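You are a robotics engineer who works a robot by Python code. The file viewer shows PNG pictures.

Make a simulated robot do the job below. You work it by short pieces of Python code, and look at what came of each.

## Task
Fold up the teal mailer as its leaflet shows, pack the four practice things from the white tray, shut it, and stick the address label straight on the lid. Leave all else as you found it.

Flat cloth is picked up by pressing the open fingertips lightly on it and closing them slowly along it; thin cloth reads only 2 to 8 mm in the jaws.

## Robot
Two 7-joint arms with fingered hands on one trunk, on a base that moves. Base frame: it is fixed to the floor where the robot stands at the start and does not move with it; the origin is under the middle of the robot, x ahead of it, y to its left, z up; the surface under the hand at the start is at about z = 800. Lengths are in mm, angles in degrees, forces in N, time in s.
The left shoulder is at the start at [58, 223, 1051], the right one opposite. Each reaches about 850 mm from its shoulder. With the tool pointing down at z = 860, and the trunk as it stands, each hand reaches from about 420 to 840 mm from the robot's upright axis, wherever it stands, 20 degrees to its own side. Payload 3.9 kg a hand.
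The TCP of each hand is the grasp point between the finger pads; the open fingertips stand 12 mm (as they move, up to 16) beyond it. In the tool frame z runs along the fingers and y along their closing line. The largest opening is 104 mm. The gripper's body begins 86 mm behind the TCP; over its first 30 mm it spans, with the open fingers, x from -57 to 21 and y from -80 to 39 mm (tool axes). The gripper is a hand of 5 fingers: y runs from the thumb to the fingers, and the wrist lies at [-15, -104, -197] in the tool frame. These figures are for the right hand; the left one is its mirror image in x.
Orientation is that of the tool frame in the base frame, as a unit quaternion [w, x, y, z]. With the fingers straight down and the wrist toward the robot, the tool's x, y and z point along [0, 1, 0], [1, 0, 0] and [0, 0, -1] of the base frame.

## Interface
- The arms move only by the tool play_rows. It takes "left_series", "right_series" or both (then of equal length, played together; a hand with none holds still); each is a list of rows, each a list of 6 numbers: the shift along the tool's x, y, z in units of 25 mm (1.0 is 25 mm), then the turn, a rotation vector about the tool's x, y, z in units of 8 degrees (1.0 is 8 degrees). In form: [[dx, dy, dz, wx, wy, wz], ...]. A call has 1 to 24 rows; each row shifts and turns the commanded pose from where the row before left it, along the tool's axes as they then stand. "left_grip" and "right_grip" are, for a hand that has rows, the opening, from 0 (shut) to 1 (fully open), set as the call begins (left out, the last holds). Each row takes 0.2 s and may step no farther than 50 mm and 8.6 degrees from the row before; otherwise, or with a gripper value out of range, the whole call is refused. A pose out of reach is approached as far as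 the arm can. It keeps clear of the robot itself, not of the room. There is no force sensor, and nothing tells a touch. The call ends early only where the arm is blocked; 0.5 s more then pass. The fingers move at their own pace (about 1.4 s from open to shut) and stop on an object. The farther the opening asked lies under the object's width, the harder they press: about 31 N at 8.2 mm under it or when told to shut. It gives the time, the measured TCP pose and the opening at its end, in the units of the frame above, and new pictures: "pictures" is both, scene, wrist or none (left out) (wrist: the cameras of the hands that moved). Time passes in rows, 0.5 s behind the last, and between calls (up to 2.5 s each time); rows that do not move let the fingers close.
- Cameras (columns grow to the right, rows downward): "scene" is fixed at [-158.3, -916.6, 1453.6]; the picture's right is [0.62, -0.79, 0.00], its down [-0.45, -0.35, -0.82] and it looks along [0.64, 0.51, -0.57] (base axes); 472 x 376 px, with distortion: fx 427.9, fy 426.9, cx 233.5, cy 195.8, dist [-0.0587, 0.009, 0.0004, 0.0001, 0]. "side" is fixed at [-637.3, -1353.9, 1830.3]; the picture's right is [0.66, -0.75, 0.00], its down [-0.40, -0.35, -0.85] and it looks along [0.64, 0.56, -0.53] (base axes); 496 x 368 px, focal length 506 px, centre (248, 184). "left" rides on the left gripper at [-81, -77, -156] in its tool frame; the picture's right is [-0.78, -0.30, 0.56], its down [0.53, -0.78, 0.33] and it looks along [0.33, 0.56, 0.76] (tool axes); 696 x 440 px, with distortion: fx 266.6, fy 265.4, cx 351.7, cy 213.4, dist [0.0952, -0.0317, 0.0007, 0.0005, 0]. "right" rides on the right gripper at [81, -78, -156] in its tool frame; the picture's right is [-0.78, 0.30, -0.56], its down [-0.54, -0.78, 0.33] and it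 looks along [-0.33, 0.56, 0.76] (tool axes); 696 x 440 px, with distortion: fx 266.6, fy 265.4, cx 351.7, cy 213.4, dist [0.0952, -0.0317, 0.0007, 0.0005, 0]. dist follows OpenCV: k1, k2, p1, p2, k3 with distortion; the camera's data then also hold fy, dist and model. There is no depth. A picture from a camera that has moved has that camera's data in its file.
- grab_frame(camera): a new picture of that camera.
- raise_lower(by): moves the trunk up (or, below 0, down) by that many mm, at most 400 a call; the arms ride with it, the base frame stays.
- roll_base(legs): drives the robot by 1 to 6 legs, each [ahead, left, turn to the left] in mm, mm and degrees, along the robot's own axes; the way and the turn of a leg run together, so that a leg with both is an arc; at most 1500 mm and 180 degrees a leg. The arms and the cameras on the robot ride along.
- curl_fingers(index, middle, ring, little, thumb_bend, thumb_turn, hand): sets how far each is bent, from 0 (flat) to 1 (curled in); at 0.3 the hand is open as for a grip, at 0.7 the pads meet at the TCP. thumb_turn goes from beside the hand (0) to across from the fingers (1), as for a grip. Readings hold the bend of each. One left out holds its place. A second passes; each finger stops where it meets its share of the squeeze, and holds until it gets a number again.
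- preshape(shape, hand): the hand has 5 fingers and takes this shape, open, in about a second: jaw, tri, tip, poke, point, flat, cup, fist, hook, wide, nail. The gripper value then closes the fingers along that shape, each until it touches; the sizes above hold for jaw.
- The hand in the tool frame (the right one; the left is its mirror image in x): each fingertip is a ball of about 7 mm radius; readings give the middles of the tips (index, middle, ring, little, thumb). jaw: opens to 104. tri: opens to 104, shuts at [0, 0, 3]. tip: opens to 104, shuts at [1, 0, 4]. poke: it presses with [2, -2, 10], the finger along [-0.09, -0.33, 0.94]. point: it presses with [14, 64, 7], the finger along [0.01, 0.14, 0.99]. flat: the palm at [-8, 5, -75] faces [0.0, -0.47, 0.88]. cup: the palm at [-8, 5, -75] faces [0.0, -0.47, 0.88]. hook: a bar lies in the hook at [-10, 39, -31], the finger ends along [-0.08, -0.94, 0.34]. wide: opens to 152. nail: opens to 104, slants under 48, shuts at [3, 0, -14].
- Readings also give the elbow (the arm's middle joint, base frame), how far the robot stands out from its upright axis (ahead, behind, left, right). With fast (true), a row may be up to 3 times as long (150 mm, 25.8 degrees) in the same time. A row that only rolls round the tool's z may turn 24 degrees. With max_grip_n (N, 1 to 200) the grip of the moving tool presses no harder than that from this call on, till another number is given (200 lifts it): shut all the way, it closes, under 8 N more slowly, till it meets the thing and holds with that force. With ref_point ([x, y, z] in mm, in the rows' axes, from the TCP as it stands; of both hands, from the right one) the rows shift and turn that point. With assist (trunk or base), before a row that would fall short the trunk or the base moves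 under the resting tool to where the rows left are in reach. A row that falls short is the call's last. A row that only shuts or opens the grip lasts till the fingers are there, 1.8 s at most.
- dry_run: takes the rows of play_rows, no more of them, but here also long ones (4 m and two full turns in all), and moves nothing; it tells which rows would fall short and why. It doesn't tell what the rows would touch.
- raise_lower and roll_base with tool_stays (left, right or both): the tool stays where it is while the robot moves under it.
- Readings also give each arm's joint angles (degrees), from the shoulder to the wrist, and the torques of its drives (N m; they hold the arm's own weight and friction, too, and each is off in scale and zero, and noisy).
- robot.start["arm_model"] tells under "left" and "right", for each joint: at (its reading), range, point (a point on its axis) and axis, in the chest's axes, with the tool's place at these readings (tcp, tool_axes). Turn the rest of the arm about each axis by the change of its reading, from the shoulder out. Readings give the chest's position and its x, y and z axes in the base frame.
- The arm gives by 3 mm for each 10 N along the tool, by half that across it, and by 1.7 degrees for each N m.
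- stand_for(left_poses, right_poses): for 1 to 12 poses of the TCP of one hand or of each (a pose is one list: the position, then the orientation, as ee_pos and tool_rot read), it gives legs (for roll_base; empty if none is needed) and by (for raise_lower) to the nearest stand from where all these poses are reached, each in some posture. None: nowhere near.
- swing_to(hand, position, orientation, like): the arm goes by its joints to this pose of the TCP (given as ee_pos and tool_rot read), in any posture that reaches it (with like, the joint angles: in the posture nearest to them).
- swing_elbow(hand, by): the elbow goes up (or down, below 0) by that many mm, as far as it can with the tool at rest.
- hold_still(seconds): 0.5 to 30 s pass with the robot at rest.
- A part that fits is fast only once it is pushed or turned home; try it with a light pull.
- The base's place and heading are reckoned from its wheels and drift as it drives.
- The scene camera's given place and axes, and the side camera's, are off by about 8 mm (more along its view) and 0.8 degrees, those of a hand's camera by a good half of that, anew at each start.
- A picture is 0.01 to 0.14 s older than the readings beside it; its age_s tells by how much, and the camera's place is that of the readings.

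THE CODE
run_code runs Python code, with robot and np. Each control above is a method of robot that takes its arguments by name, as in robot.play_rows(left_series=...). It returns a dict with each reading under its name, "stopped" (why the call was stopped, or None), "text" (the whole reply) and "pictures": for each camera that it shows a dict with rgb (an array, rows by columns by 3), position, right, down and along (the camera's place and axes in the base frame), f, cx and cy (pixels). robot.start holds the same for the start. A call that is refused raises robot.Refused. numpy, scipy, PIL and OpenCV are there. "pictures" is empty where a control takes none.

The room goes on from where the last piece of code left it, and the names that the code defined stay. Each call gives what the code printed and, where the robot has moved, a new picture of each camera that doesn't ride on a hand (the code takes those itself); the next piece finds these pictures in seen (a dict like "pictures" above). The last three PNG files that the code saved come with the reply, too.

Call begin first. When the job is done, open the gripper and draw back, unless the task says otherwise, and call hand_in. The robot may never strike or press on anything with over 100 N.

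Request:
begin()

```text
The code runs in /workdir/runs/start0.
time: 0.0
left_ee_pos: [559.7, -32.1, 1052.1]
left_tool_rot: [0.0, 0.707, 0.707, 0.001]
left_finger_gap: 103.4
left_shape: jaw
left_bend: [0.3, 0.3, 0.3, 0.3, 0.3, 0.97]
left_fingertips: [[-6.2, 57.9, 3.4], [10.3, 58.6, 5.3], [28.4, 60.1, 0.4], [43.0, 57.2, -18.5], [0.1, -58.7, 2.7]]
left_joint angles: [97.7, -0.5, -47.9, 81.4, 39.4, -115.2, 54.4]
left_joint torques: [19.13, -2.27, 3.45, 3.65, -0.45, 0.88, 0.0]
left_elbow: [386.8, 205.6, 1052.5]
right_ee_pos: [294.1, -409.2, 1050.6]
right_tool_rot: [-0.001, 0.707, 0.707, 0.002]
right_finger_gap: 103.6
right_shape: jaw
right_bend: [0.3, 0.3, 0.3, 0.3, 0.3, 0.97]
right_fingertips: [[6.2, 57.5, 3.1], [-10.7, 59.3, 4.3], [-28.5, 58.6, 0.0], [-43.2, 57.0, -18.8], [-0.9, -59.3, 1.3]]
right_joint angles: [61.3, 135.1, -27.9, 128.6, 123.4, -59.8, 12.1]
right_joint torques: [-0.72, 7.06, 5.41, -3.54, -0.11, 0.76, -0.03]
right_elbow: [-106.4, -459.4, 1203.4]
trunk travel left (down, up): [-175.0, 216.0]
robot x, y, heading: [0.0, -2.4, 0.1]
stands out: [636.0, 424.0, 286.0, 536.0]
chest position: [19.0, -2.1, 1056.1]
chest axes: [[0.9859, 0.0003, -0.1672], [0.0, 1.0, 0.002], [0.1672, -0.0019, 0.9859]]
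at 0 s; pictures: scene, side
```

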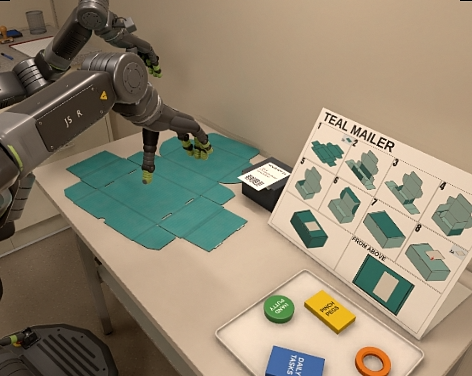

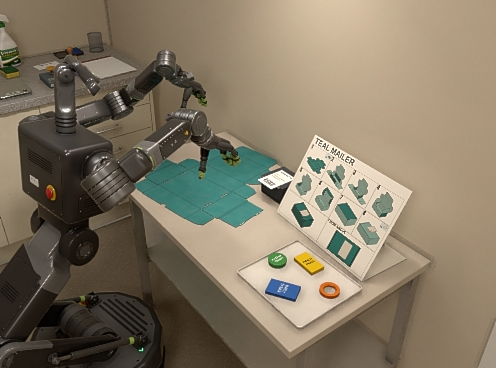

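```python
import numpy as np, cv2
from PIL import Image
print(robot.start.keys())
print(robot.start['arm_model'])
def save(p,name,scale=1,crop=None):
    im=p['rgb'] if isinstance(p,dict) else p
    if crop: im=im[crop[1]:crop[3],crop[0]:crop[2]]
    if scale!=1: im=cv2.resize(im,None,fx=scale,fy=scale,interpolation=cv2.INTER_CUBIC)
    Image.fromarray(im).save(name)
r=robot.grab_frame(camera='left'); print(r['text']); pl=r['pictures']['left']
r=robot.grab_frame(camera='right'); pr=r['pictures']['right']
print({k:v for k,v in pr.items() if k!='rgb'})
save(pl,'l.png',1.5); save(pr,'r.png',1.5)
save(robot.start['pictures']['scene'],'s.png',5,(260,95,472,345))
```

```text
dict_keys(['stopped', 'text', 'time', 'left_ee_pos', 'left_tool_rot', 'left_finger_gap', 'left_shape', 'left_bend', 'left_fingertips', 'left_joint angles', 'left_joint torques', 'left_elbow', 'right_ee_pos', 'right_tool_rot', 'right_finger_gap', 'right_shape', 'right_bend', 'right_fingertips', 'right_joint angles', 'right_joint torques', 'right_elbow', 'trunk travel left (down, up)', 'robot x, y, heading', 'stands out', 'chest position', 'chest axes', 'pictures', 'arm_model'])
{'left': {'at': [97.71, -0.51, -47.93, 81.41, 39.38, -115.19, 54.39], 'range': [[-66.0, 170.0], [-23.0, 147.0], [-147.0, 147.0], [2.0, 144.0], [-164.0, 164.0], [-115.0, 115.0], [-172.0, 172.0]], 'point': [[39.3, 155.6, 0.2], [39.3, 225.1, 0.1], [136.7, 224.2, 13.3], [362.0, 207.4, 57.5], [386.9, 138.4, 123.7], [397.6, -12.6, 263.0], [437.6, -12.7, 225.2]], 'axis': [[-0.0003, -1.0, 0.0019], [-0.1347, 0.002, 0.9909], [-0.9908, 0.009, -0.1347], [0.0939, -0.6715, -0.735], [-0.0521, 0.734, -0.6772], [-0.5583, -0.5837, -0.5897], [-0.7271, 0.0019, 0.6865]], 'slides': [False, False, False, False, False, False, False], 'tcp': [533.6, -28.0,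 86.1], 'tool_axes': [[0.0003, 1.0, -0.0025], [0.9859, 0.0001, 0.1676], [0.1676, -0.0025, -0.9859]]}, 'right': {'at': [61.29, 135.11, -27.94, 128.6, 123.36, -59.85, 12.05], 'range': [[-66.0, 170.0], [-23.0, 147.0], [-147.0, 147.0], [2.0, 144.0], [-164.0, 164.0], [-115.0, 115.0], [-172.0, 172.0]], 'point': [[39.2, -151.5, 0.8], [39.2, -221.0, 1.0], [-22.0, -290.3, 34.5], [-150.3, -458.5, 125.1], [-59.6, -456.1, 164.2], [134.9, -418.9, 219.6], [174.9, -419.0, 181.8]], 'axis': [[-0.0003, -1.0, 0.0019], [-0.4799, -0.0015, -0.8773], [-0.6218, -0.7049, 0.3414], [-0.322, 0.6274, 0.709], [0.9459, 0.1811, 0.2693], [0.1432, -0.9776, 0.1544], [0.7269, -0.002, -0.6867]], 'slides': [False, False, False, False, False, False, False], 'tcp': [270.9, -404.4, 42.5], 'tool_axes': [[0.0002, 1.0, -0.0027], [0.9859, 0.0002, 0.1672], [0.1672, -0.0027, -0.9859]]}}
taken
{'position': array([ 215.9, -327.7, 1207.1]), 'right': array([ 0.2969, -0.7763,  0.556 ]), 'down': array([-0.7769, -0.5349, -0.332 ]), 'along': array([ 0.5552, -0.3334, -0.762 ]), 'f': 266.6, 'cx': 351.7, 'cy': 213.4, 'fy': 265.4, 'dist': array([ 0.0952, -0.0317,  0.0007,  0.0005,  0.    ]), 'model': 'radial', 'age_s': 0.048}
at 0 s; pictures: l.png, r.png, s.png
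```

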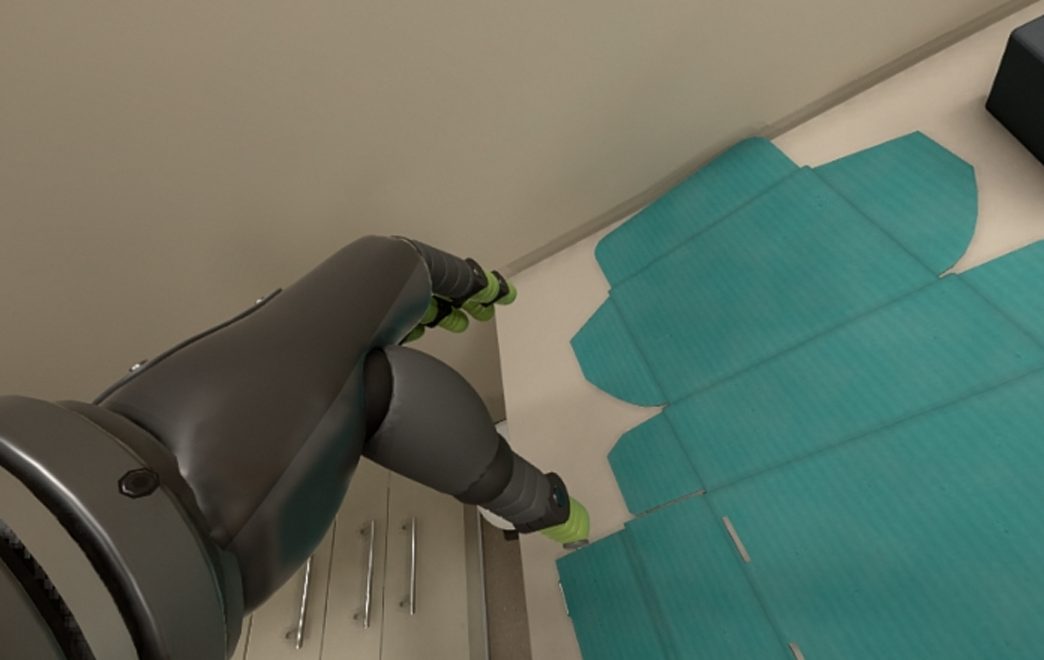

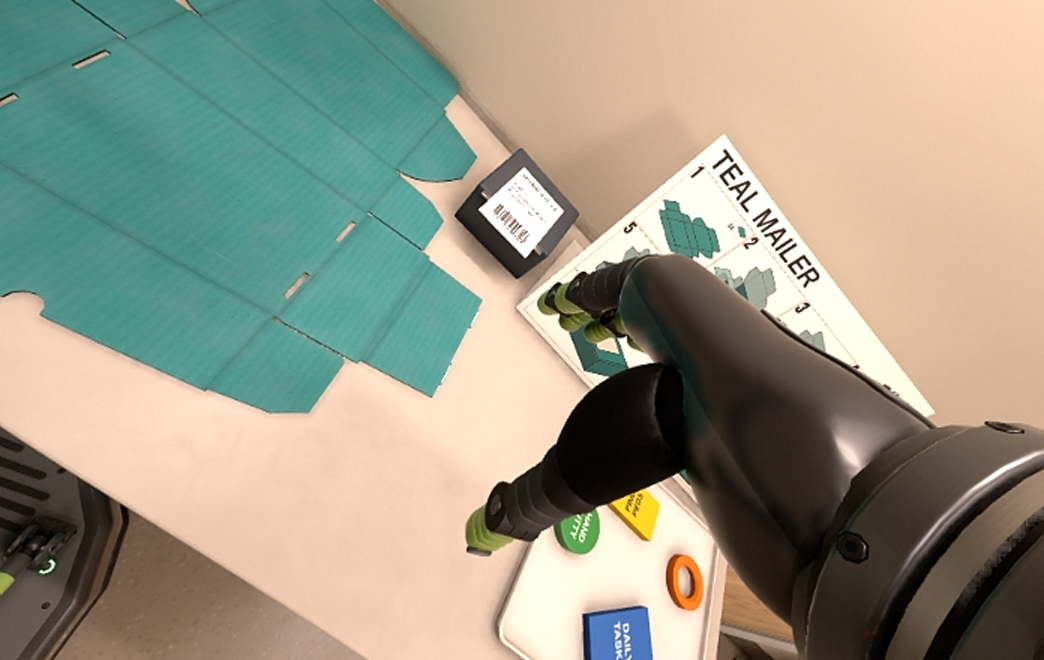

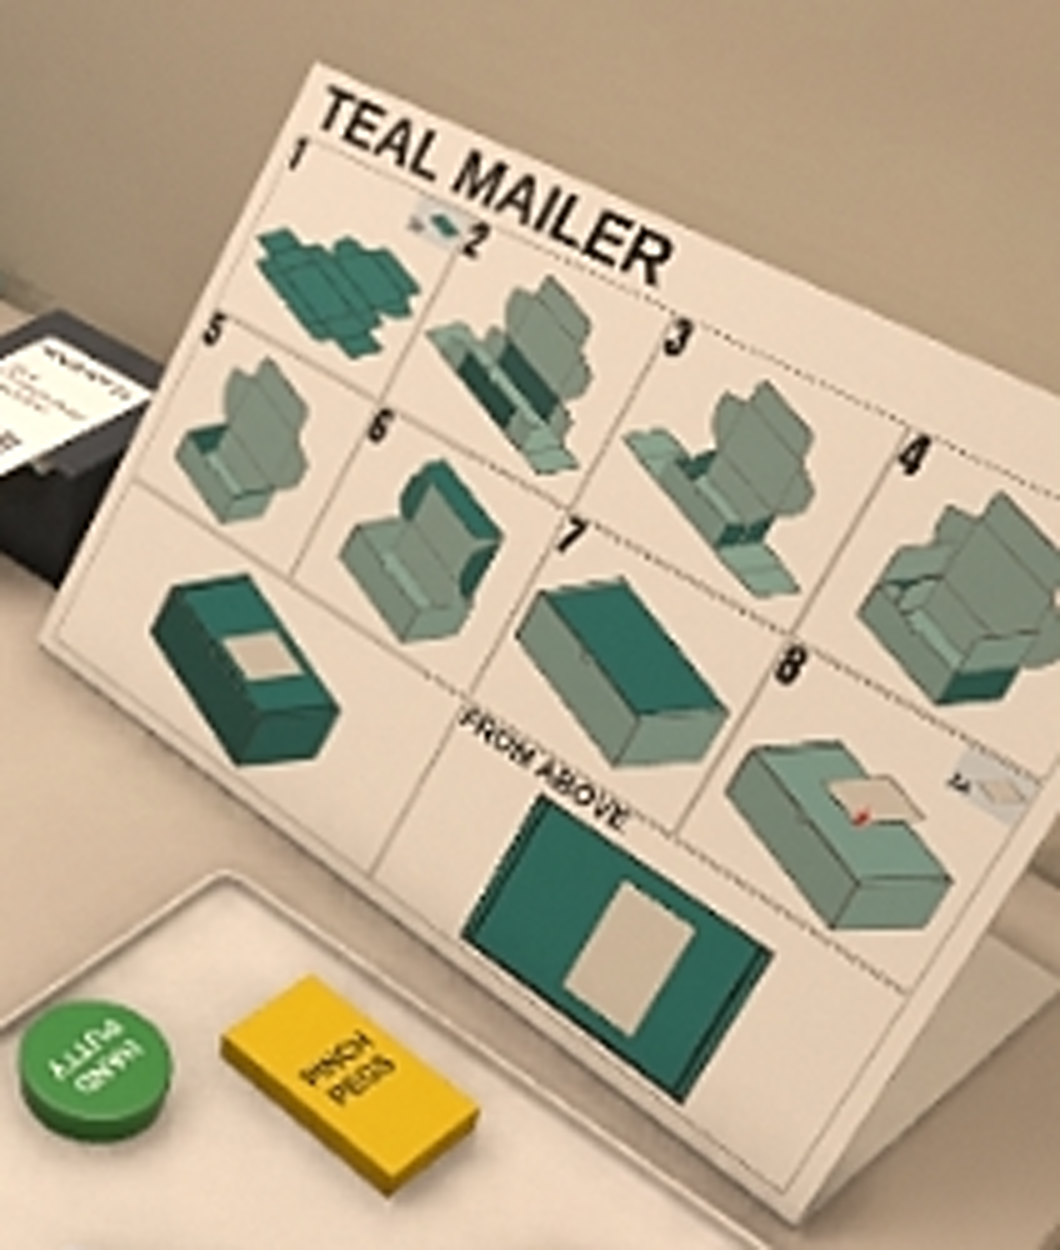

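```python
import time
lib = r'''
import numpy as np, cv2
from PIL import Image
from scipy.spatial.transform import Rotation as Rot, Slerp
np.set_printoptions(precision=1,suppress=True,linewidth=160)
def save(p,name,scale=1,crop=None):
    im=p['rgb'] if isinstance(p,dict) else p
    if crop: im=im[crop[1]:crop[3],crop[0]:crop[2]]
    if scale!=1: im=cv2.resize(np.ascontiguousarray(im),None,fx=scale,fy=scale,interpolation=cv2.INTER_CUBIC)
    Image.fromarray(im).save(name)
def q2R(q): return Rot.from_quat([q[1],q[2],q[3],q[0]]).as_matrix()
def R2q(R):
    q=Rot.from_matrix(R).as_quat(); return [float(q[3]),float(q[0]),float(q[1]),float(q[2])]
def unit(v): v=np.array(v,float); return v/np.linalg.norm(v)
def camK(p):
    K=np.array([[p['f'],0,p['cx']],[0,p.get('fy',p['f']),p['cy']],[0,0,1.]])
    d=np.array(p.get('dist',np.zeros(5)),float)
    R=np.array([p['right'],p['down'],p['along']],float)
    U,_,Vt=np.linalg.svd(R); R=U@Vt
    return K,d,R,np.array(p['position'],float)
def ray(p,uv):
    K,d,R,c=camK(p)
    n=cv2.undistortPointsIter(np.array(uv,float).reshape(-1,1,2),K,d,None,None,(3,50,1e-9)).reshape(-1,2)
    v=np.c_[n,np.ones(len(n))]@R
    return c,v/np.linalg.norm(v,axis=1)[:,None]
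def bp(p,uv,z=800.):
    c,v=ray(p,uv); t=(z-c[2])/v[:,2]; o=c+v*t[:,None]
    return o[0] if np.ndim(uv)==1 else o
def proj(p,X):
    K,d,R,c=camK(p); X=np.array(X,float); Y=(X.reshape(-1,3)-c)@R.T
    uv,_=cv2.projectPoints(Y,np.zeros(3),np.zeros(3),K,d); uv=uv.reshape(-1,2)
    r2=(Y[:,0]**2+Y[:,1]**2)/np.maximum(Y[:,2],1e-6)**2
    uv[(Y[:,2]<=1)|(r2>2.9)]=-9999
    return uv[0] if X.ndim==1 else uv
def tri(obs):
    A=np.zeros((3,3)); b=np.zeros(3); L=[]
    for p,uv in obs:
        c,v=ray(p,uv); v=v[0]; M=np.eye(3)-np.outer(v,v); A+=M; b+=M@c; L.append((M,c))
    X=np.linalg.solve(A,b)
    return X,[float(np.linalg.norm(M@(X-c))) for M,c in L]
def planeview(p,O,U,V,w,h,s=2.):
    # picture of plane: origin O top-left, U right, V down, w,h in mm, s px/mm
    u,v=np.meshgrid(np.arange(int(w*s))/s,np.arange(int(h*s))/s)
    X=np.array(O,float)+u.reshape(-1,1)*np.array(U,float)+v.reshape(-1,1)*np.array(V,float)
    K,d,R,c=camK(p); Y=(X-c)@R.T
    z=np.maximum(Y[:,2],1e-6); x=Y[:,0]/z; y=Y[:,1]/z; r2=x*x+y*y
    k=1+d[0]*r2+d[1]*r2*r2+d[4]*r2**3
    xd=x*k+2*d[2]*x*y+d[3]*(r2+2*x*x); yd=y*k+d[2]*(r2+2*y*y)+2*d[3]*x*y
    mu=K[0,0]*xd+K[0,2]; mv=K[1,1]*yd+K[1,2]
    bad=(Y[:,2]<=1)|(r2>2.9); mu[bad]=-99; mv[bad]=-99
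    return cv2.remap(np.ascontiguousarray(p['rgb']),mu.reshape(u.shape).astype(np.float32),mv.reshape(u.shape).astype(np.float32),cv2.INTER_CUBIC)
def ortho(p,z,x0,x1,y0,y1,s=2.,grid=50):
    # top view: x up, y left
    im=planeview(p,[x1,y1,z],[0,-1,0],[-1,0,0],y1-y0,x1-x0,s)
    if grid:
        ov=im.copy()
        for x in range(int(np.ceil(x0/grid)*grid),int(x1)+1,grid):
            r=int(round((x1-x)*s)); cv2.line(ov,(0,r),(im.shape[1],r),(255,255,0),1)
        for y in range(int(np.ceil(y0/grid)*grid),int(y1)+1,grid):
            c=int(round((y1-y)*s)); cv2.line(ov,(c,0),(c,im.shape[0]),(255,255,0),1)
        im=cv2.addWeighted(ov,0.3,im,0.7,0)
        for x in range(int(np.ceil(x0/grid)*grid),int(x1)+1,grid):
            cv2.putText(im,str(x),(2,int((x1-x)*s)-2),0,0.45,(255,0,0),1)
        for y in range(int(np.ceil(y0/grid)*grid),int(y1)+1,grid):
            cv2.putText(im,str(y),(int((y1-y)*s)+2,12),0,0.45,(255,0,0),1)
    return im
'''
open('lib1.py','w').write(lib); exec(lib)
ps=robot.start['pictures']['scene']; pd=robot.start['pictures']['side']
save(ortho(pr,800,100,900,-800,400,1.),'o1.png')
save(ortho(pl,800,100,900,-800,400,1.),'o2.png')
save(ortho(ps,800,100,900,-800,400,1.),'o3.png')
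```

```text
at 0 s; pictures: o1.png, o2.png, o3.png
```

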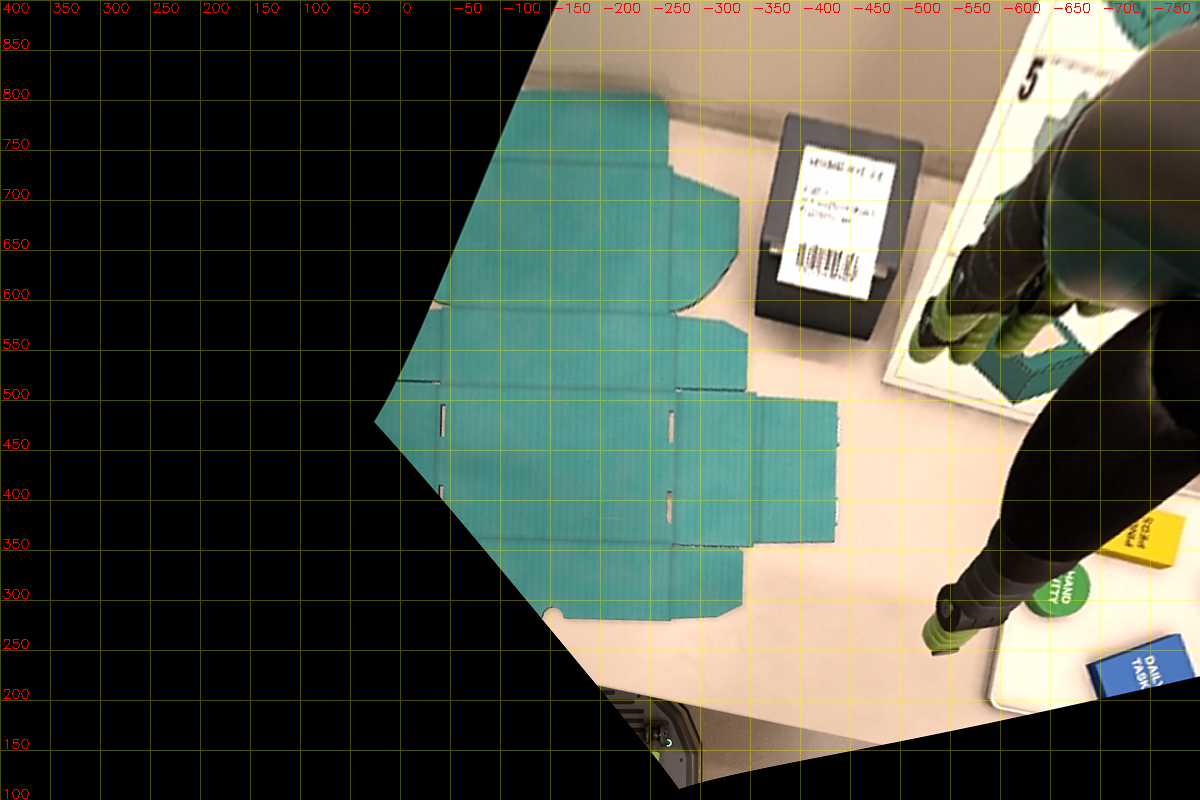

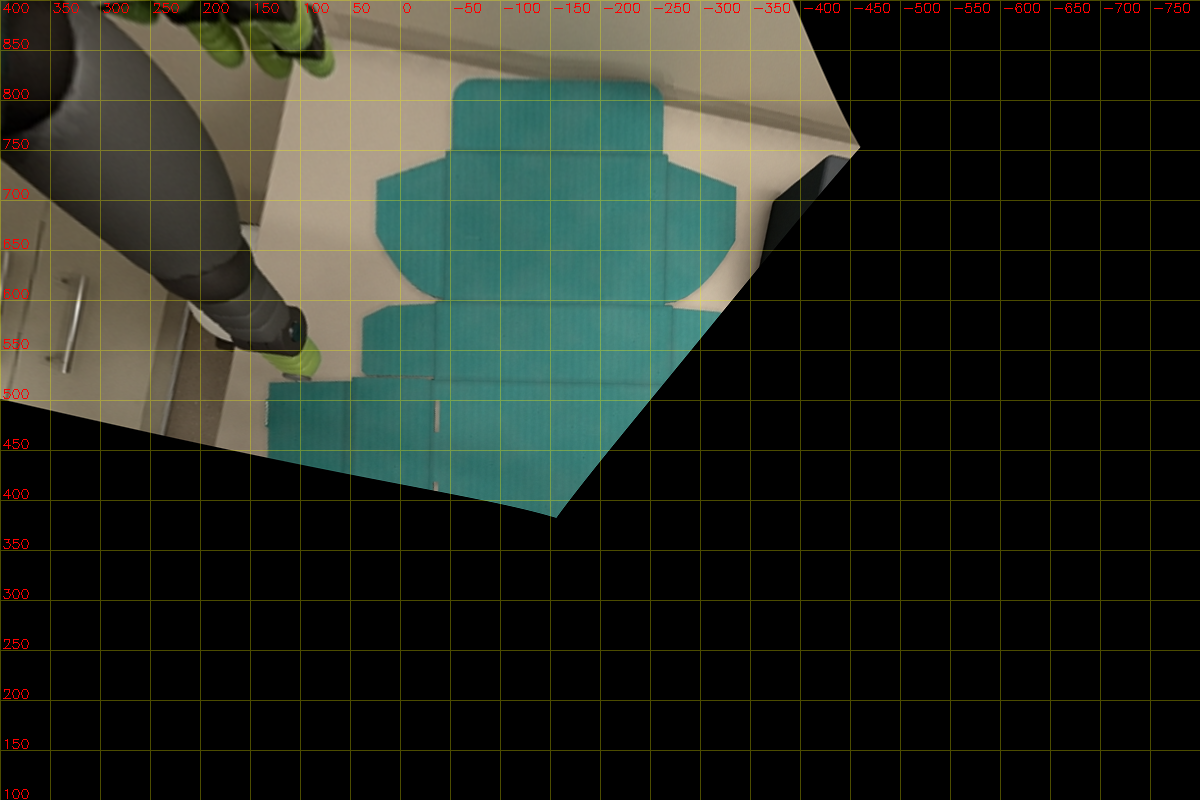

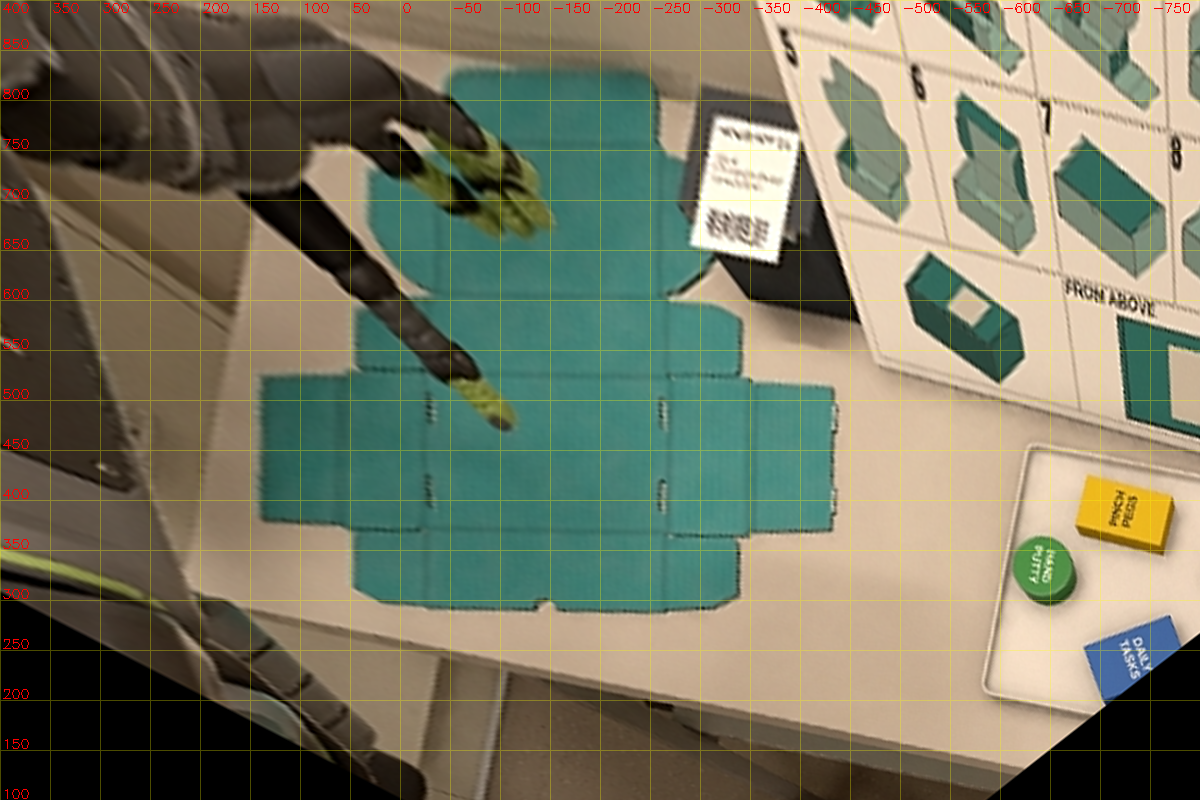

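```python
lib2 = r'''
S={}
for k,v in robot.start.items(): S[k]=v
CMD={}
def upd(r):
    for k,v in r.items():
        if k not in('pictures',): S[k]=v
    return r
def meas(h): return np.array(S[h+'_ee_pos'],float), q2R(S[h+'_tool_rot'])
def sync(h=None):
    for k in ([h] if h else ['left','right']): CMD[k]=meas(k)
def rows_between(p0,R0,p1,R1,n):
    rv=Rot.from_matrix(R0.T@R1).as_rotvec(); rows=[]; R=R0.copy()
    dR=Rot.from_rotvec(rv/n).as_matrix()
    for i in range(n):
        d=R.T@((p1-p0)/n); rows.append(list(map(float,np.r_[d/25,np.degrees(rv/n)/8]))); R=R@dR
    return rows
def nsteps(p0,R0,p1,R1,step,ang):
    a=np.degrees(np.linalg.norm(Rot.from_matrix(R0.T@R1).as_rotvec()))
    return max(1,int(np.ceil(max(np.linalg.norm(p1-p0)/step,a/ang)-1e-6)))
def plan(W,step=30,ang=7):
    # W: dict hand -> list of (p,R) of equal length
    cur={h:CMD[h] for h in W}; rows={h:[] for h in W}; poses={h:[] for h in W}
    for i in range(len(next(iter(W.values())))):
        tg={h:(np.array(W[h][i][0],float) if W[h][i][0] is not None else cur[h][0], W[h][i][1] if W[h][i][1] is not None else cur[h][1]) for h in W}
        n=max(nsteps(*cur[h],*tg[h],step,ang) for h in W)
        for h in W:
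            rows[h]+=rows_between(*cur[h],*tg[h],n)
            rv=Rot.from_matrix(cur[h][1].T@tg[h][1]).as_rotvec()
            for k in range(1,n+1): poses[h].append((cur[h][0]+(tg[h][0]-cur[h][0])*k/n,cur[h][1]@Rot.from_rotvec(rv*k/n).as_matrix()))
            cur[h]=tg[h]
    return rows,poses
def err(h):
    p,R=meas(h); return p-CMD[h][0], np.degrees(Rot.from_matrix(R@CMD[h][1].T).as_rotvec())
def st(h):
    p,R=meas(h); e=err(h)
    print(f"{h}: p={p} err={e[0]} rot_err={e[1]} gap={S.get(h+'_finger_gap')} q={np.round(S[h+'_joint angles']).astype(int).tolist()} elb={np.round(S[h+'_elbow']).astype(int).tolist()}")
def dry(W,step=45,ang=8):
    rows,_=plan(W,step,ang)
    n=len(next(iter(rows.values())))
    if n>24:
        rows,_=plan(W,1000,90)
    r=robot.dry_run(**{h+'_series':rows[h][:24] for h in W}); return r['text']
def go(W,step=30,ang=7,grip=None,quiet=False,**kw):
    rows,poses=plan(W,step,ang); n=len(next(iter(rows.values())))
    for i in range(0,n,24):
        a={h+'_series':rows[h][i:i+24] for h in W}
        if grip and i==0:
            for h in grip: a[h+'_grip']=float(grip[h])
        r=upd(robot.play_rows(**a,**kw))
        if r['stopped']:
            print('STOPPED',r['stopped']); print(r['text'][:400])
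            for h in W: sync(h); st(h)
            return False
        for h in W: CMD[h]=poses[h][min(i+24,n)-1]
    if not quiet:
        for h in W: st(h)
    return True
def mv(h,p=None,R=None,grip=None,**kw): return go({h:[(p,R)]},grip=None if grip is None else {h:grip},**kw)
def rel(h,d,**kw): return mv(h,CMD[h][0]+np.array(d,float),**kw)
def pic(c): return robot.grab_frame(camera=c)['pictures'][c]
def RA(ax,deg): return Rot.from_rotvec(unit(ax)*np.radians(deg)).as_matrix()
R0=np.array([[0,1,0],[1,0,0],[0,0,-1.]])
def Rd(yaw=0,pitch=0,roll=0):
    # from fingers down/wrist toward robot: pitch>0 tips fingers forward, roll about forward axis, then yaw
    return RA([0,0,1],yaw)@RA([1,0,0],roll)@RA([0,1,0],-pitch)@R0
CAM={'left':(np.array([-81,-77,-156.]),np.array([[-0.78,-0.30,0.56],[0.53,-0.78,0.33],[0.33,0.56,0.76]])),
     'right':(np.array([81,-78,-156.]),np.array([[-0.78,0.30,-0.56],[-0.54,-0.78,0.33],[-0.33,0.56,0.76]]))}
'''
open('lib2.py','w').write(lib2); exec(lib2); sync()
for a,b in [((323,107.5),(316,135)),((268,223),(277,211)),((420,339),(362,280))]:
    print(tri([(ps,a),(pd,b)]))
print(tri([(ps,(323,107.5)),(pr,(724/1.5,135/1.5))]))
print(tri([(ps,(268,223)),(pr,(517/1.5,308/1.5))]))
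print(tri([(pd,(412,191)),(pr,(935/1.5,414/1.5))]))
for h,p in (('left',pl),('right',pr)):
    P,R=meas(h); K,d,Rc,c=camK(p); print(h,R.T@(c-P),np.round(Rc@R,4).tolist())
print([m for m in dir(robot) if not m.startswith('_')])
```

```text
(array([ 634.6, -538.2, 1085.8]), [0.41038450521183717, 0.41038450521185954])
(array([ 453.6, -528.7,  875. ]), [2.647420102728218, 2.6474201027280713])
(array([ 390.7, -889.7,  835.8]), [3.531847437260785, 3.531847437260501])
(array([ 664.8, -523.8, 1064.2]), [6.636401099686031, 6.636401099685976])
(array([ 520. , -484.8,  808.2]), [5.811826909691136, 5.811826909691068])
(array([ 550. , -919.1, 1062.6]), [6.519352647124346, 6.519352647124374])
left [ -81.7  -75.4 -154.1] [[-0.7756, -0.2969, 0.557], [0.535, -0.7775, 0.3306], [0.3349, 0.5544, 0.7619]]
right [  82.2  -78.  -156.3] [[-0.774, 0.2977, -0.5589], [-0.5363, -0.7774, 0.3286], [-0.3366, 0.5541, 0.7613]]
['Refused', 'start']
at 0 s; pictures: none, as the robot has not moved
```

```python
lib3 = r'''
from scipy.optimize import least_squares
AM=robot.start['arm_model']
def _rot(a,t):
    a=a/np.linalg.norm(a); K=np.array([[0,-a[2],a[1]],[a[2],0,-a[0]],[-a[1],a[0],0]])
    return np.eye(3)+np.sin(t)*K+(1-np.cos(t))*K@K
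_AM={h:{k:np.array(v,float) for k,v in AM[h].items()} for h in AM}
def chest(): return np.array(S['chest position'],float), np.array(S['chest axes'],float).T
def fk(h,q,ch=None,full=False):
    m=_AM[h]; cp,cR=ch if ch is not None else chest()
    R=cR.copy(); t=cp.copy(); pts=[]; axs=[]
    for i in range(7):
        pts.append(R@m['point'][i]+t); axs.append(R@m['axis'][i])
        Ri=_rot(m['axis'][i],np.radians(q[i]-m['at'][i])); ti=m['point'][i]-Ri@m['point'][i]
        t=R@ti+t; R=R@Ri
    p=R@m['tcp']+t; Rt=R@m['tool_axes'].T
    return (p,Rt,np.array(pts),np.array(axs)) if full else (p,Rt)
def ik(h,p,R,q0=None,ch=None,it=80,margin=2):
    m=_AM[h]; lo=m['range'][:,0]+margin; hi=m['range'][:,1]-margin
    q=np.clip(np.array(q0 if q0 is not None else S[h+'_joint angles'],float),lo,hi); p=np.array(p,float)
    for k in range(it):
        pp,RR,pts,axs=fk(h,q,ch,True)
        e=np.r_[p-pp,200*Rot.from_matrix(R@RR.T).as_rotvec()]
        if np.linalg.norm(e)<0.3: break
        J=np.vstack([np.cross(axs,pp-pts).T,200*axs.T])
        act=np.ones(7,bool)
        for _ in range(3):
            Ja=J*act; dq=np.degrees(Ja.T@np.linalg.solve(Ja@Ja.T+100*np.eye(6),e))
            bad=((q<=lo+1e-6)&(dq<0))|((q>=hi-1e-6)&(dq>0))
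            if not bad.any(): break
            act&=~bad
        s=max(1,np.abs(dq).max()/15); q=np.clip(q+dq/s,lo,hi)
    return q,float(np.linalg.norm(e))
def iks(h,p,R,ch=None,n=30,seed=0):
    m=_AM[h]; rng=np.random.default_rng(seed); out=[]
    for k in range(n):
        q,e=ik(h,p,R,rng.uniform(m['range'][:,0],m['range'][:,1]) if k else None,ch)
        if e<1:
            mg=np.min(np.minimum(q-m['range'][:,0],m['range'][:,1]-q)); out.append((mg,q,fk(h,q,ch,True)[2][3]))
    out.sort(key=lambda a:-a[0]); return out
def campose(h,p,R,like):
    o=dict(like); c,A=CAM[h]; o['position']=p+R@c; o['right'],o['down'],o['along']=(R@A.T).T; return o
'''
open('lib3.py','w').write(lib3); exec(lib3)
for h in ('left','right'): print(fk(h,S[h+'_joint angles'])[0],S[h+'_ee_pos'])
LF=np.array([[660,-525,1065],[560,-915,1063],[430,-880,808],[520,-485,808.]])
for p,R in [((330,-760,1050),Rd(-10,20)),((300,-800,1020),Rd(-10,30)),((330,-720,1000),Rd(-30,35)),((300,-760,1000),Rd(-20,40))]:
    p=np.array(p,float); c=campose('right',p,R,pr); print(c['position'],proj(c,LF).tolist()); print(ik('right',p,R))
print(dry({'right':[((300,-760,1000),Rd(-20,40))]}))
```

```text
[ 559.5  -30.  1051.7] [559.7, -32.1, 1052.1]
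[ 293.4 -406.2 1052.2] [294.1, -409.2, 1050.6]
[ 219.3 -658.2 1169.9] [[176.73897784281286, -65.93403632843726], [427.4056414724041, 170.10528586945156], [313.12144112487937, 307.8370586895358], [22.283160451609035, 148.50852823318988]]
(array([ 77.9, 110.2, -51.2,  64.6, 120.5, -61.5, -36.1]), 0.12933638430892178)
[ 170.7 -695.  1116.1] [[145.0399084338316, -73.26611525333212], [397.4101387371597, 153.7435587745156], [289.8468988954088, 303.00122660645735], [-40.651016430701475, 126.43107305401942]]
(array([ 99.3, 111.4, -70.7,  58.9, 128.7, -58.2, -51.6]), 0.04739905200643967)
[ 237.7 -573.2 1083. ] [[68.5366825667927, -119.52517422679901], [386.3588521195568, 146.72780131495915], [310.390323804962, 305.7686006838579], [-9999.0, -9999.0]]
(array([ 78.8, 128.4, -75.3, 102.9,  80.1, -14.5,  23.1]), 0.11993901474748615)
[ 177.3 -629.2 1069.4] [[102.23790891852366, -69.91622323866832], [376.8957678920465, 159.12468749559494], [292.87652766603776, 316.35122260127184], [-9999.0, -9999.0]]
(array([110.9, 125.8, -85.6,  87.4, 119.7, -32.6, -37.1]), 0.025059062474188817)
every row is in reach
right fingertips at the last pose, as now bent (base frame): [[345.0, -769.0, 1038.0], [340.0, -785.0, 1038.0], [332.0, -800.0, 1041.0], [314.0, -809.0, 1054.0], [258.0, -744.0, 964.0]]
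at 0 s; pictures: scene, side
```

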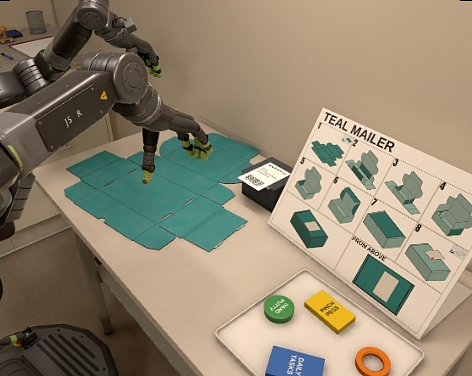

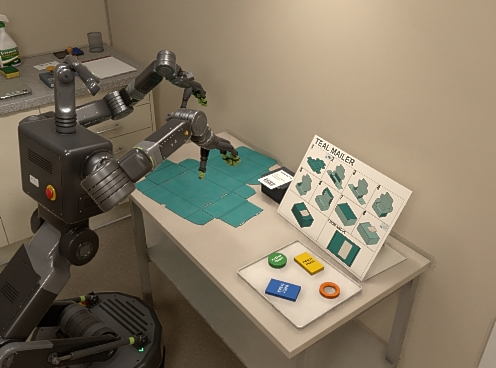

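```python
O=np.array([660,-525,1065.]); U=unit(LF[1]-LF[0]); V=unit(LF[3]-LF[0]); V=unit(V-U*(U@V))
mv('right',(380,-740,1020),Rd(0,25))
p1=pic('right'); save(p1,'r.png',2)
save(planeview(p1,O-20*U-20*V,U,V,450,340,3),'lf.png')
```

```text
right: p=[ 380.3 -740.3 1020.4] err=[ 0.3 -0.3  0.4] rot_err=[-0.2  0.3  0.1] gap=103.6 q=[87, 104, -60, 63, 127, -60, -47] elb=[-4, -544, 1072]
at 3 s; pictures: scene, side, r.png, lf.png
```

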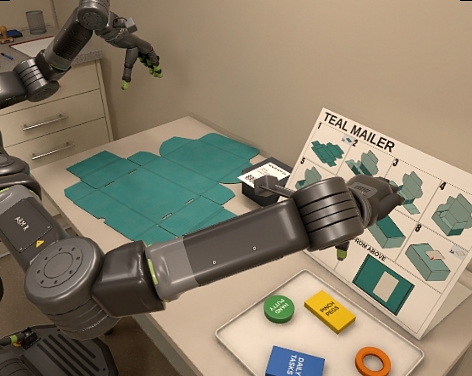

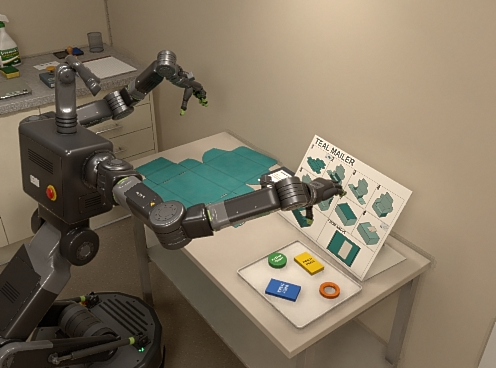

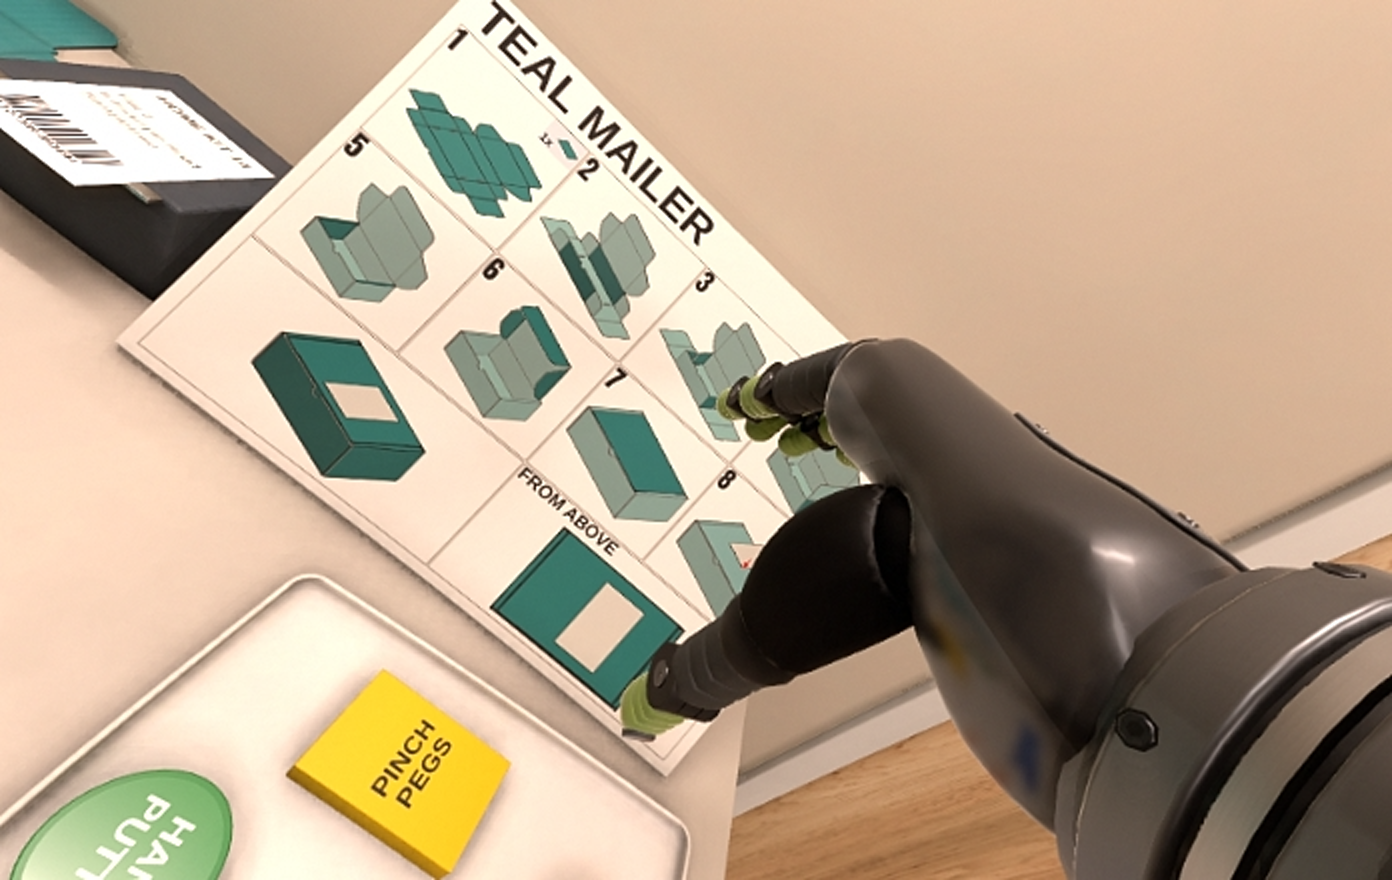

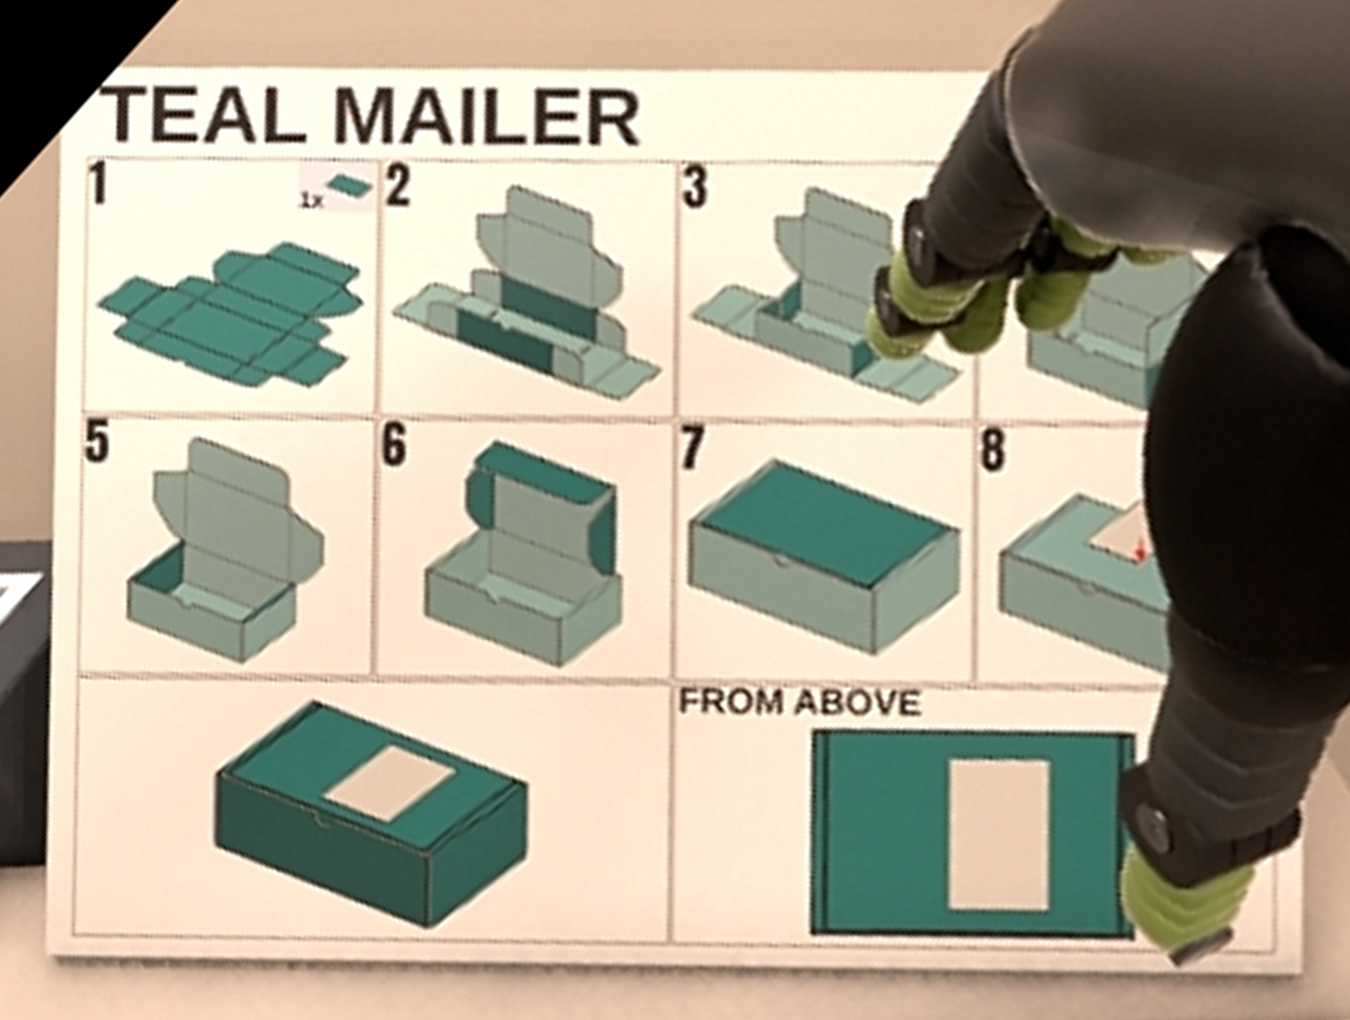

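```python
mv('right',(330,-860,1030),Rd(-5,15))
p2=pic('right'); save(p2,'r.png',2)
save(planeview(p2,O-20*U-20*V,U,V,450,340,3),'lf.png')
```

```text
right: p=[ 344.9 -822.8 1028.6] err=[14.9 37.2 -1.4] rot_err=[-0.1 -2.8  1.7] gap=103.7 q=[126, 77, -26, 13, 52, -89, -66] elb=[121, -542, 1108]
at 5 s; pictures: scene, side, r.png, lf.png
```

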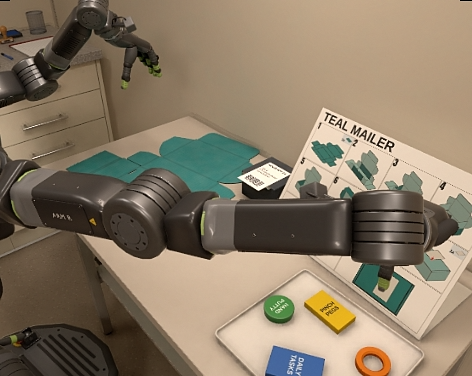

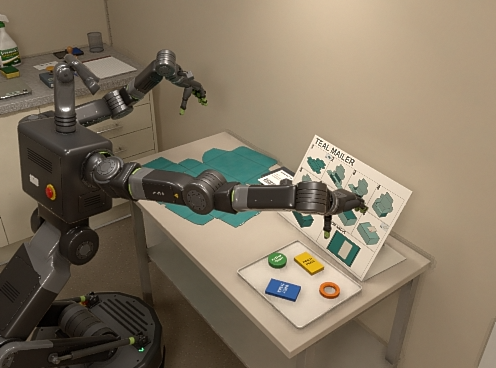

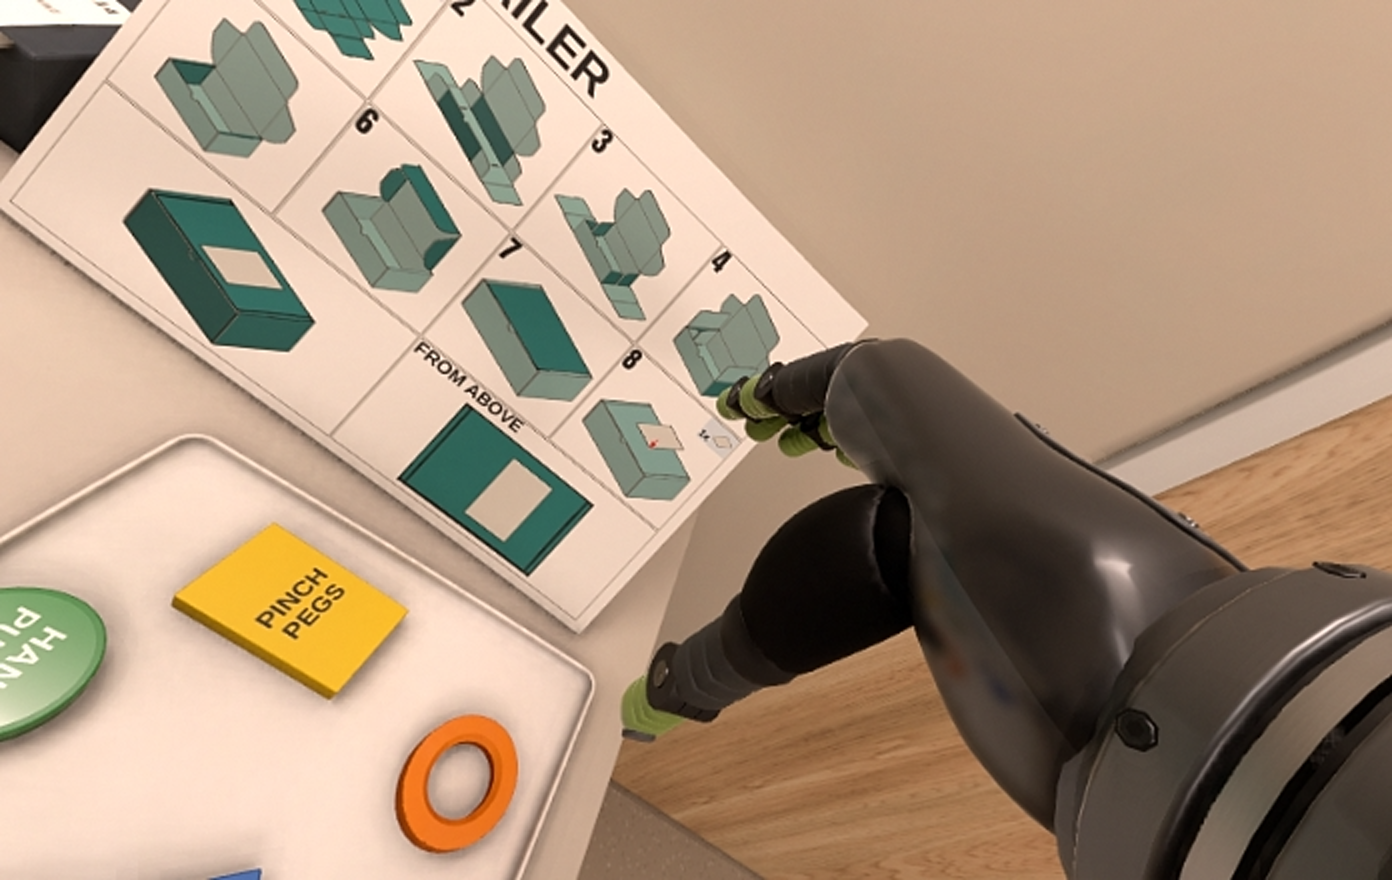

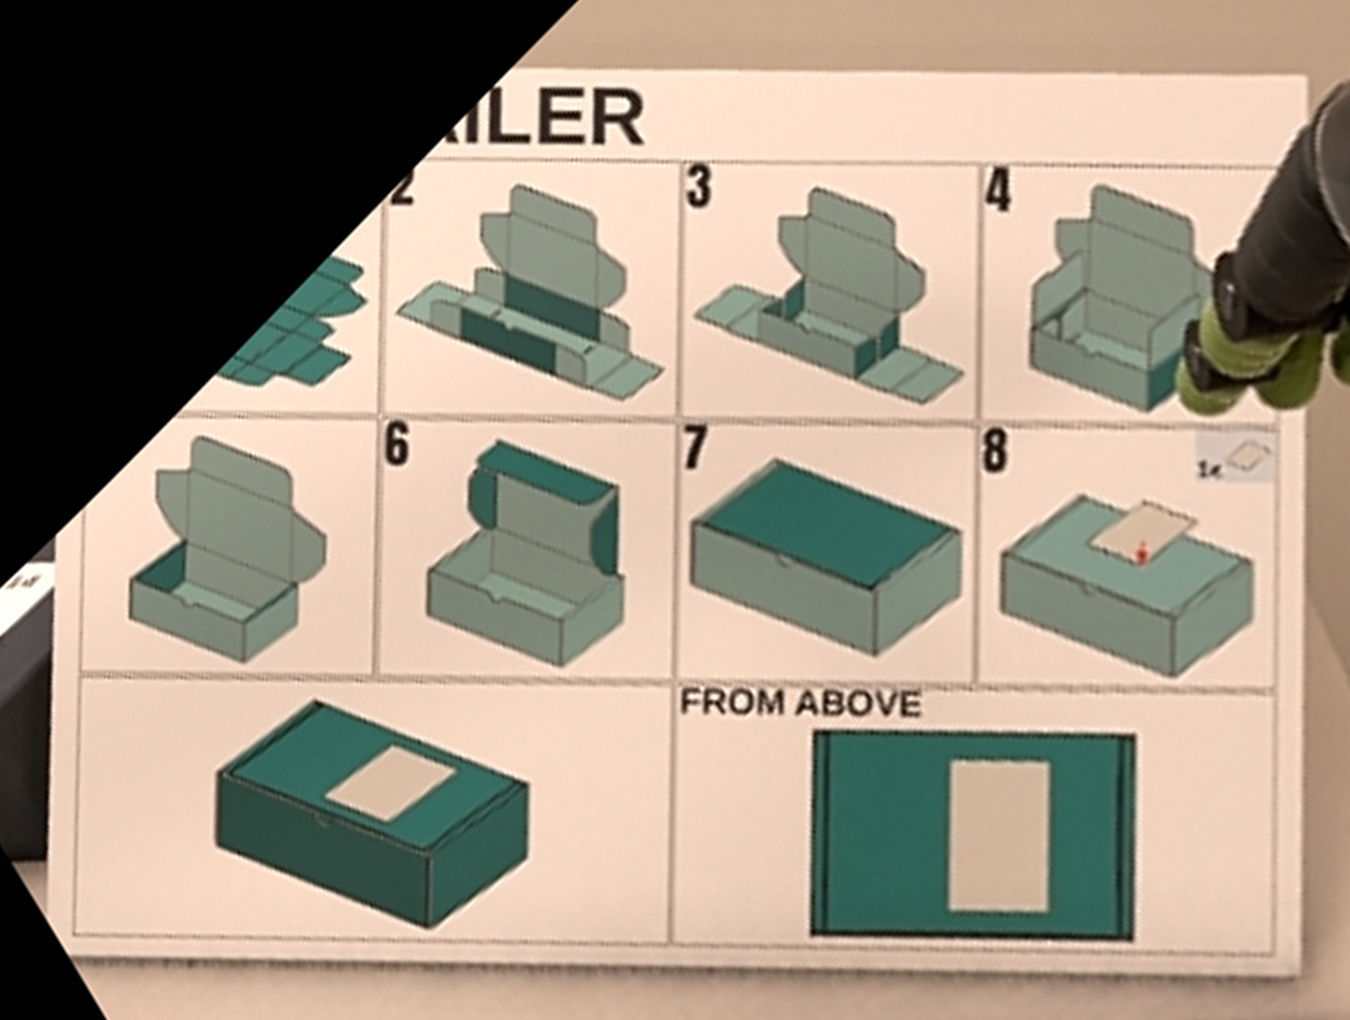

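```python
print(S['text'][:700]); print(S.keys())
sync('right')
mv('right',(330,-700,1060),Rd(-5,10))
print(S['text'][:300])
p3=pic('right'); save(p3,'r.png',2)
```

```text
time: 4.9
left_ee_pos: [560.4, -32.0, 1051.3]
left_tool_rot: [-0.001, 0.707, 0.707, 0.002]
left_finger_gap: 103.4
left_shape: jaw
left_bend: [0.3, 0.3, 0.3, 0.3, 0.3, 0.97]
left_fingertips: [[-6.2, 57.9, 3.4], [10.3, 58.6, 5.3], [28.4, 60.1, 0.4], [43.0, 57.2, -18.5], [0.1, -58.7, 2.7]]
left_joint angles: [97.1, -0.3, -48.1, 81.7, 39.3, -115.0, 54.4]
left_joint torques: [19.61, -1.76, 3.75, 3.35, -0.52, 1.03, -0.04]
left_elbow: [386.0, 205.9, 1054.8]
right_ee_pos: [344.9, -822.8, 1028.6]
right_tool_rot: [0.112, 0.718, 0.678, 0.107]
right_finger_gap: 103.7
right_shape: jaw
right_bend: [0.3, 0.3, 0.3, 0.3, 0.3, 0.97]
right_fingertips: [[6.2, 57.5, 3.1], [-10.7, 59.3, 4.3], [-28.5, 58.6, 0.0], 
dict_keys(['stopped', 'text', 'time', 'left_ee_pos', 'left_tool_rot', 'left_finger_gap', 'left_shape', 'left_bend', 'left_fingertips', 'left_joint angles', 'left_joint torques', 'left_elbow', 'right_ee_pos', 'right_tool_rot', 'right_finger_gap', 'right_shape', 'right_bend', 'right_fingertips', 'right_joint angles', 'right_joint torques', 'right_elbow', 'trunk travel left (down, up)', 'robot x, y, heading', 'stands out', 'chest position', 'chest axes', 'pictures', 'arm_model', "right joints allow a turn about the tool's z of", 'right hand out of reach, approached as far as the arm can'])
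right: p=[ 331.  -698.5 1062. ] err=[1.  1.5 2. ] rot_err=[-0.2 -0.4 -0.3] gap=103.7 q=[81, 108, -43, 74, 108, -76, -24] elb=[-24, -538, 1092]
time: 7.8
left_ee_pos: [559.5, -32.8, 1051.3]
left_tool_rot: [-0.001, 0.707, 0.707, 0.001]
left_finger_gap: 103.4
left_shape: jaw
left_bend: [0.3, 0.3, 0.3, 0.3, 0.3, 0.97]
left_fingertips: [[-6.2, 57.9, 3.4], [10.3, 58.6, 5.3], [28.4, 60.1, 0.4], [43.0, 57.2, -18.5], [0.1, -58.7, 2.7]]
left_joint a
at 8 s; pictures: scene, side, r.png
```

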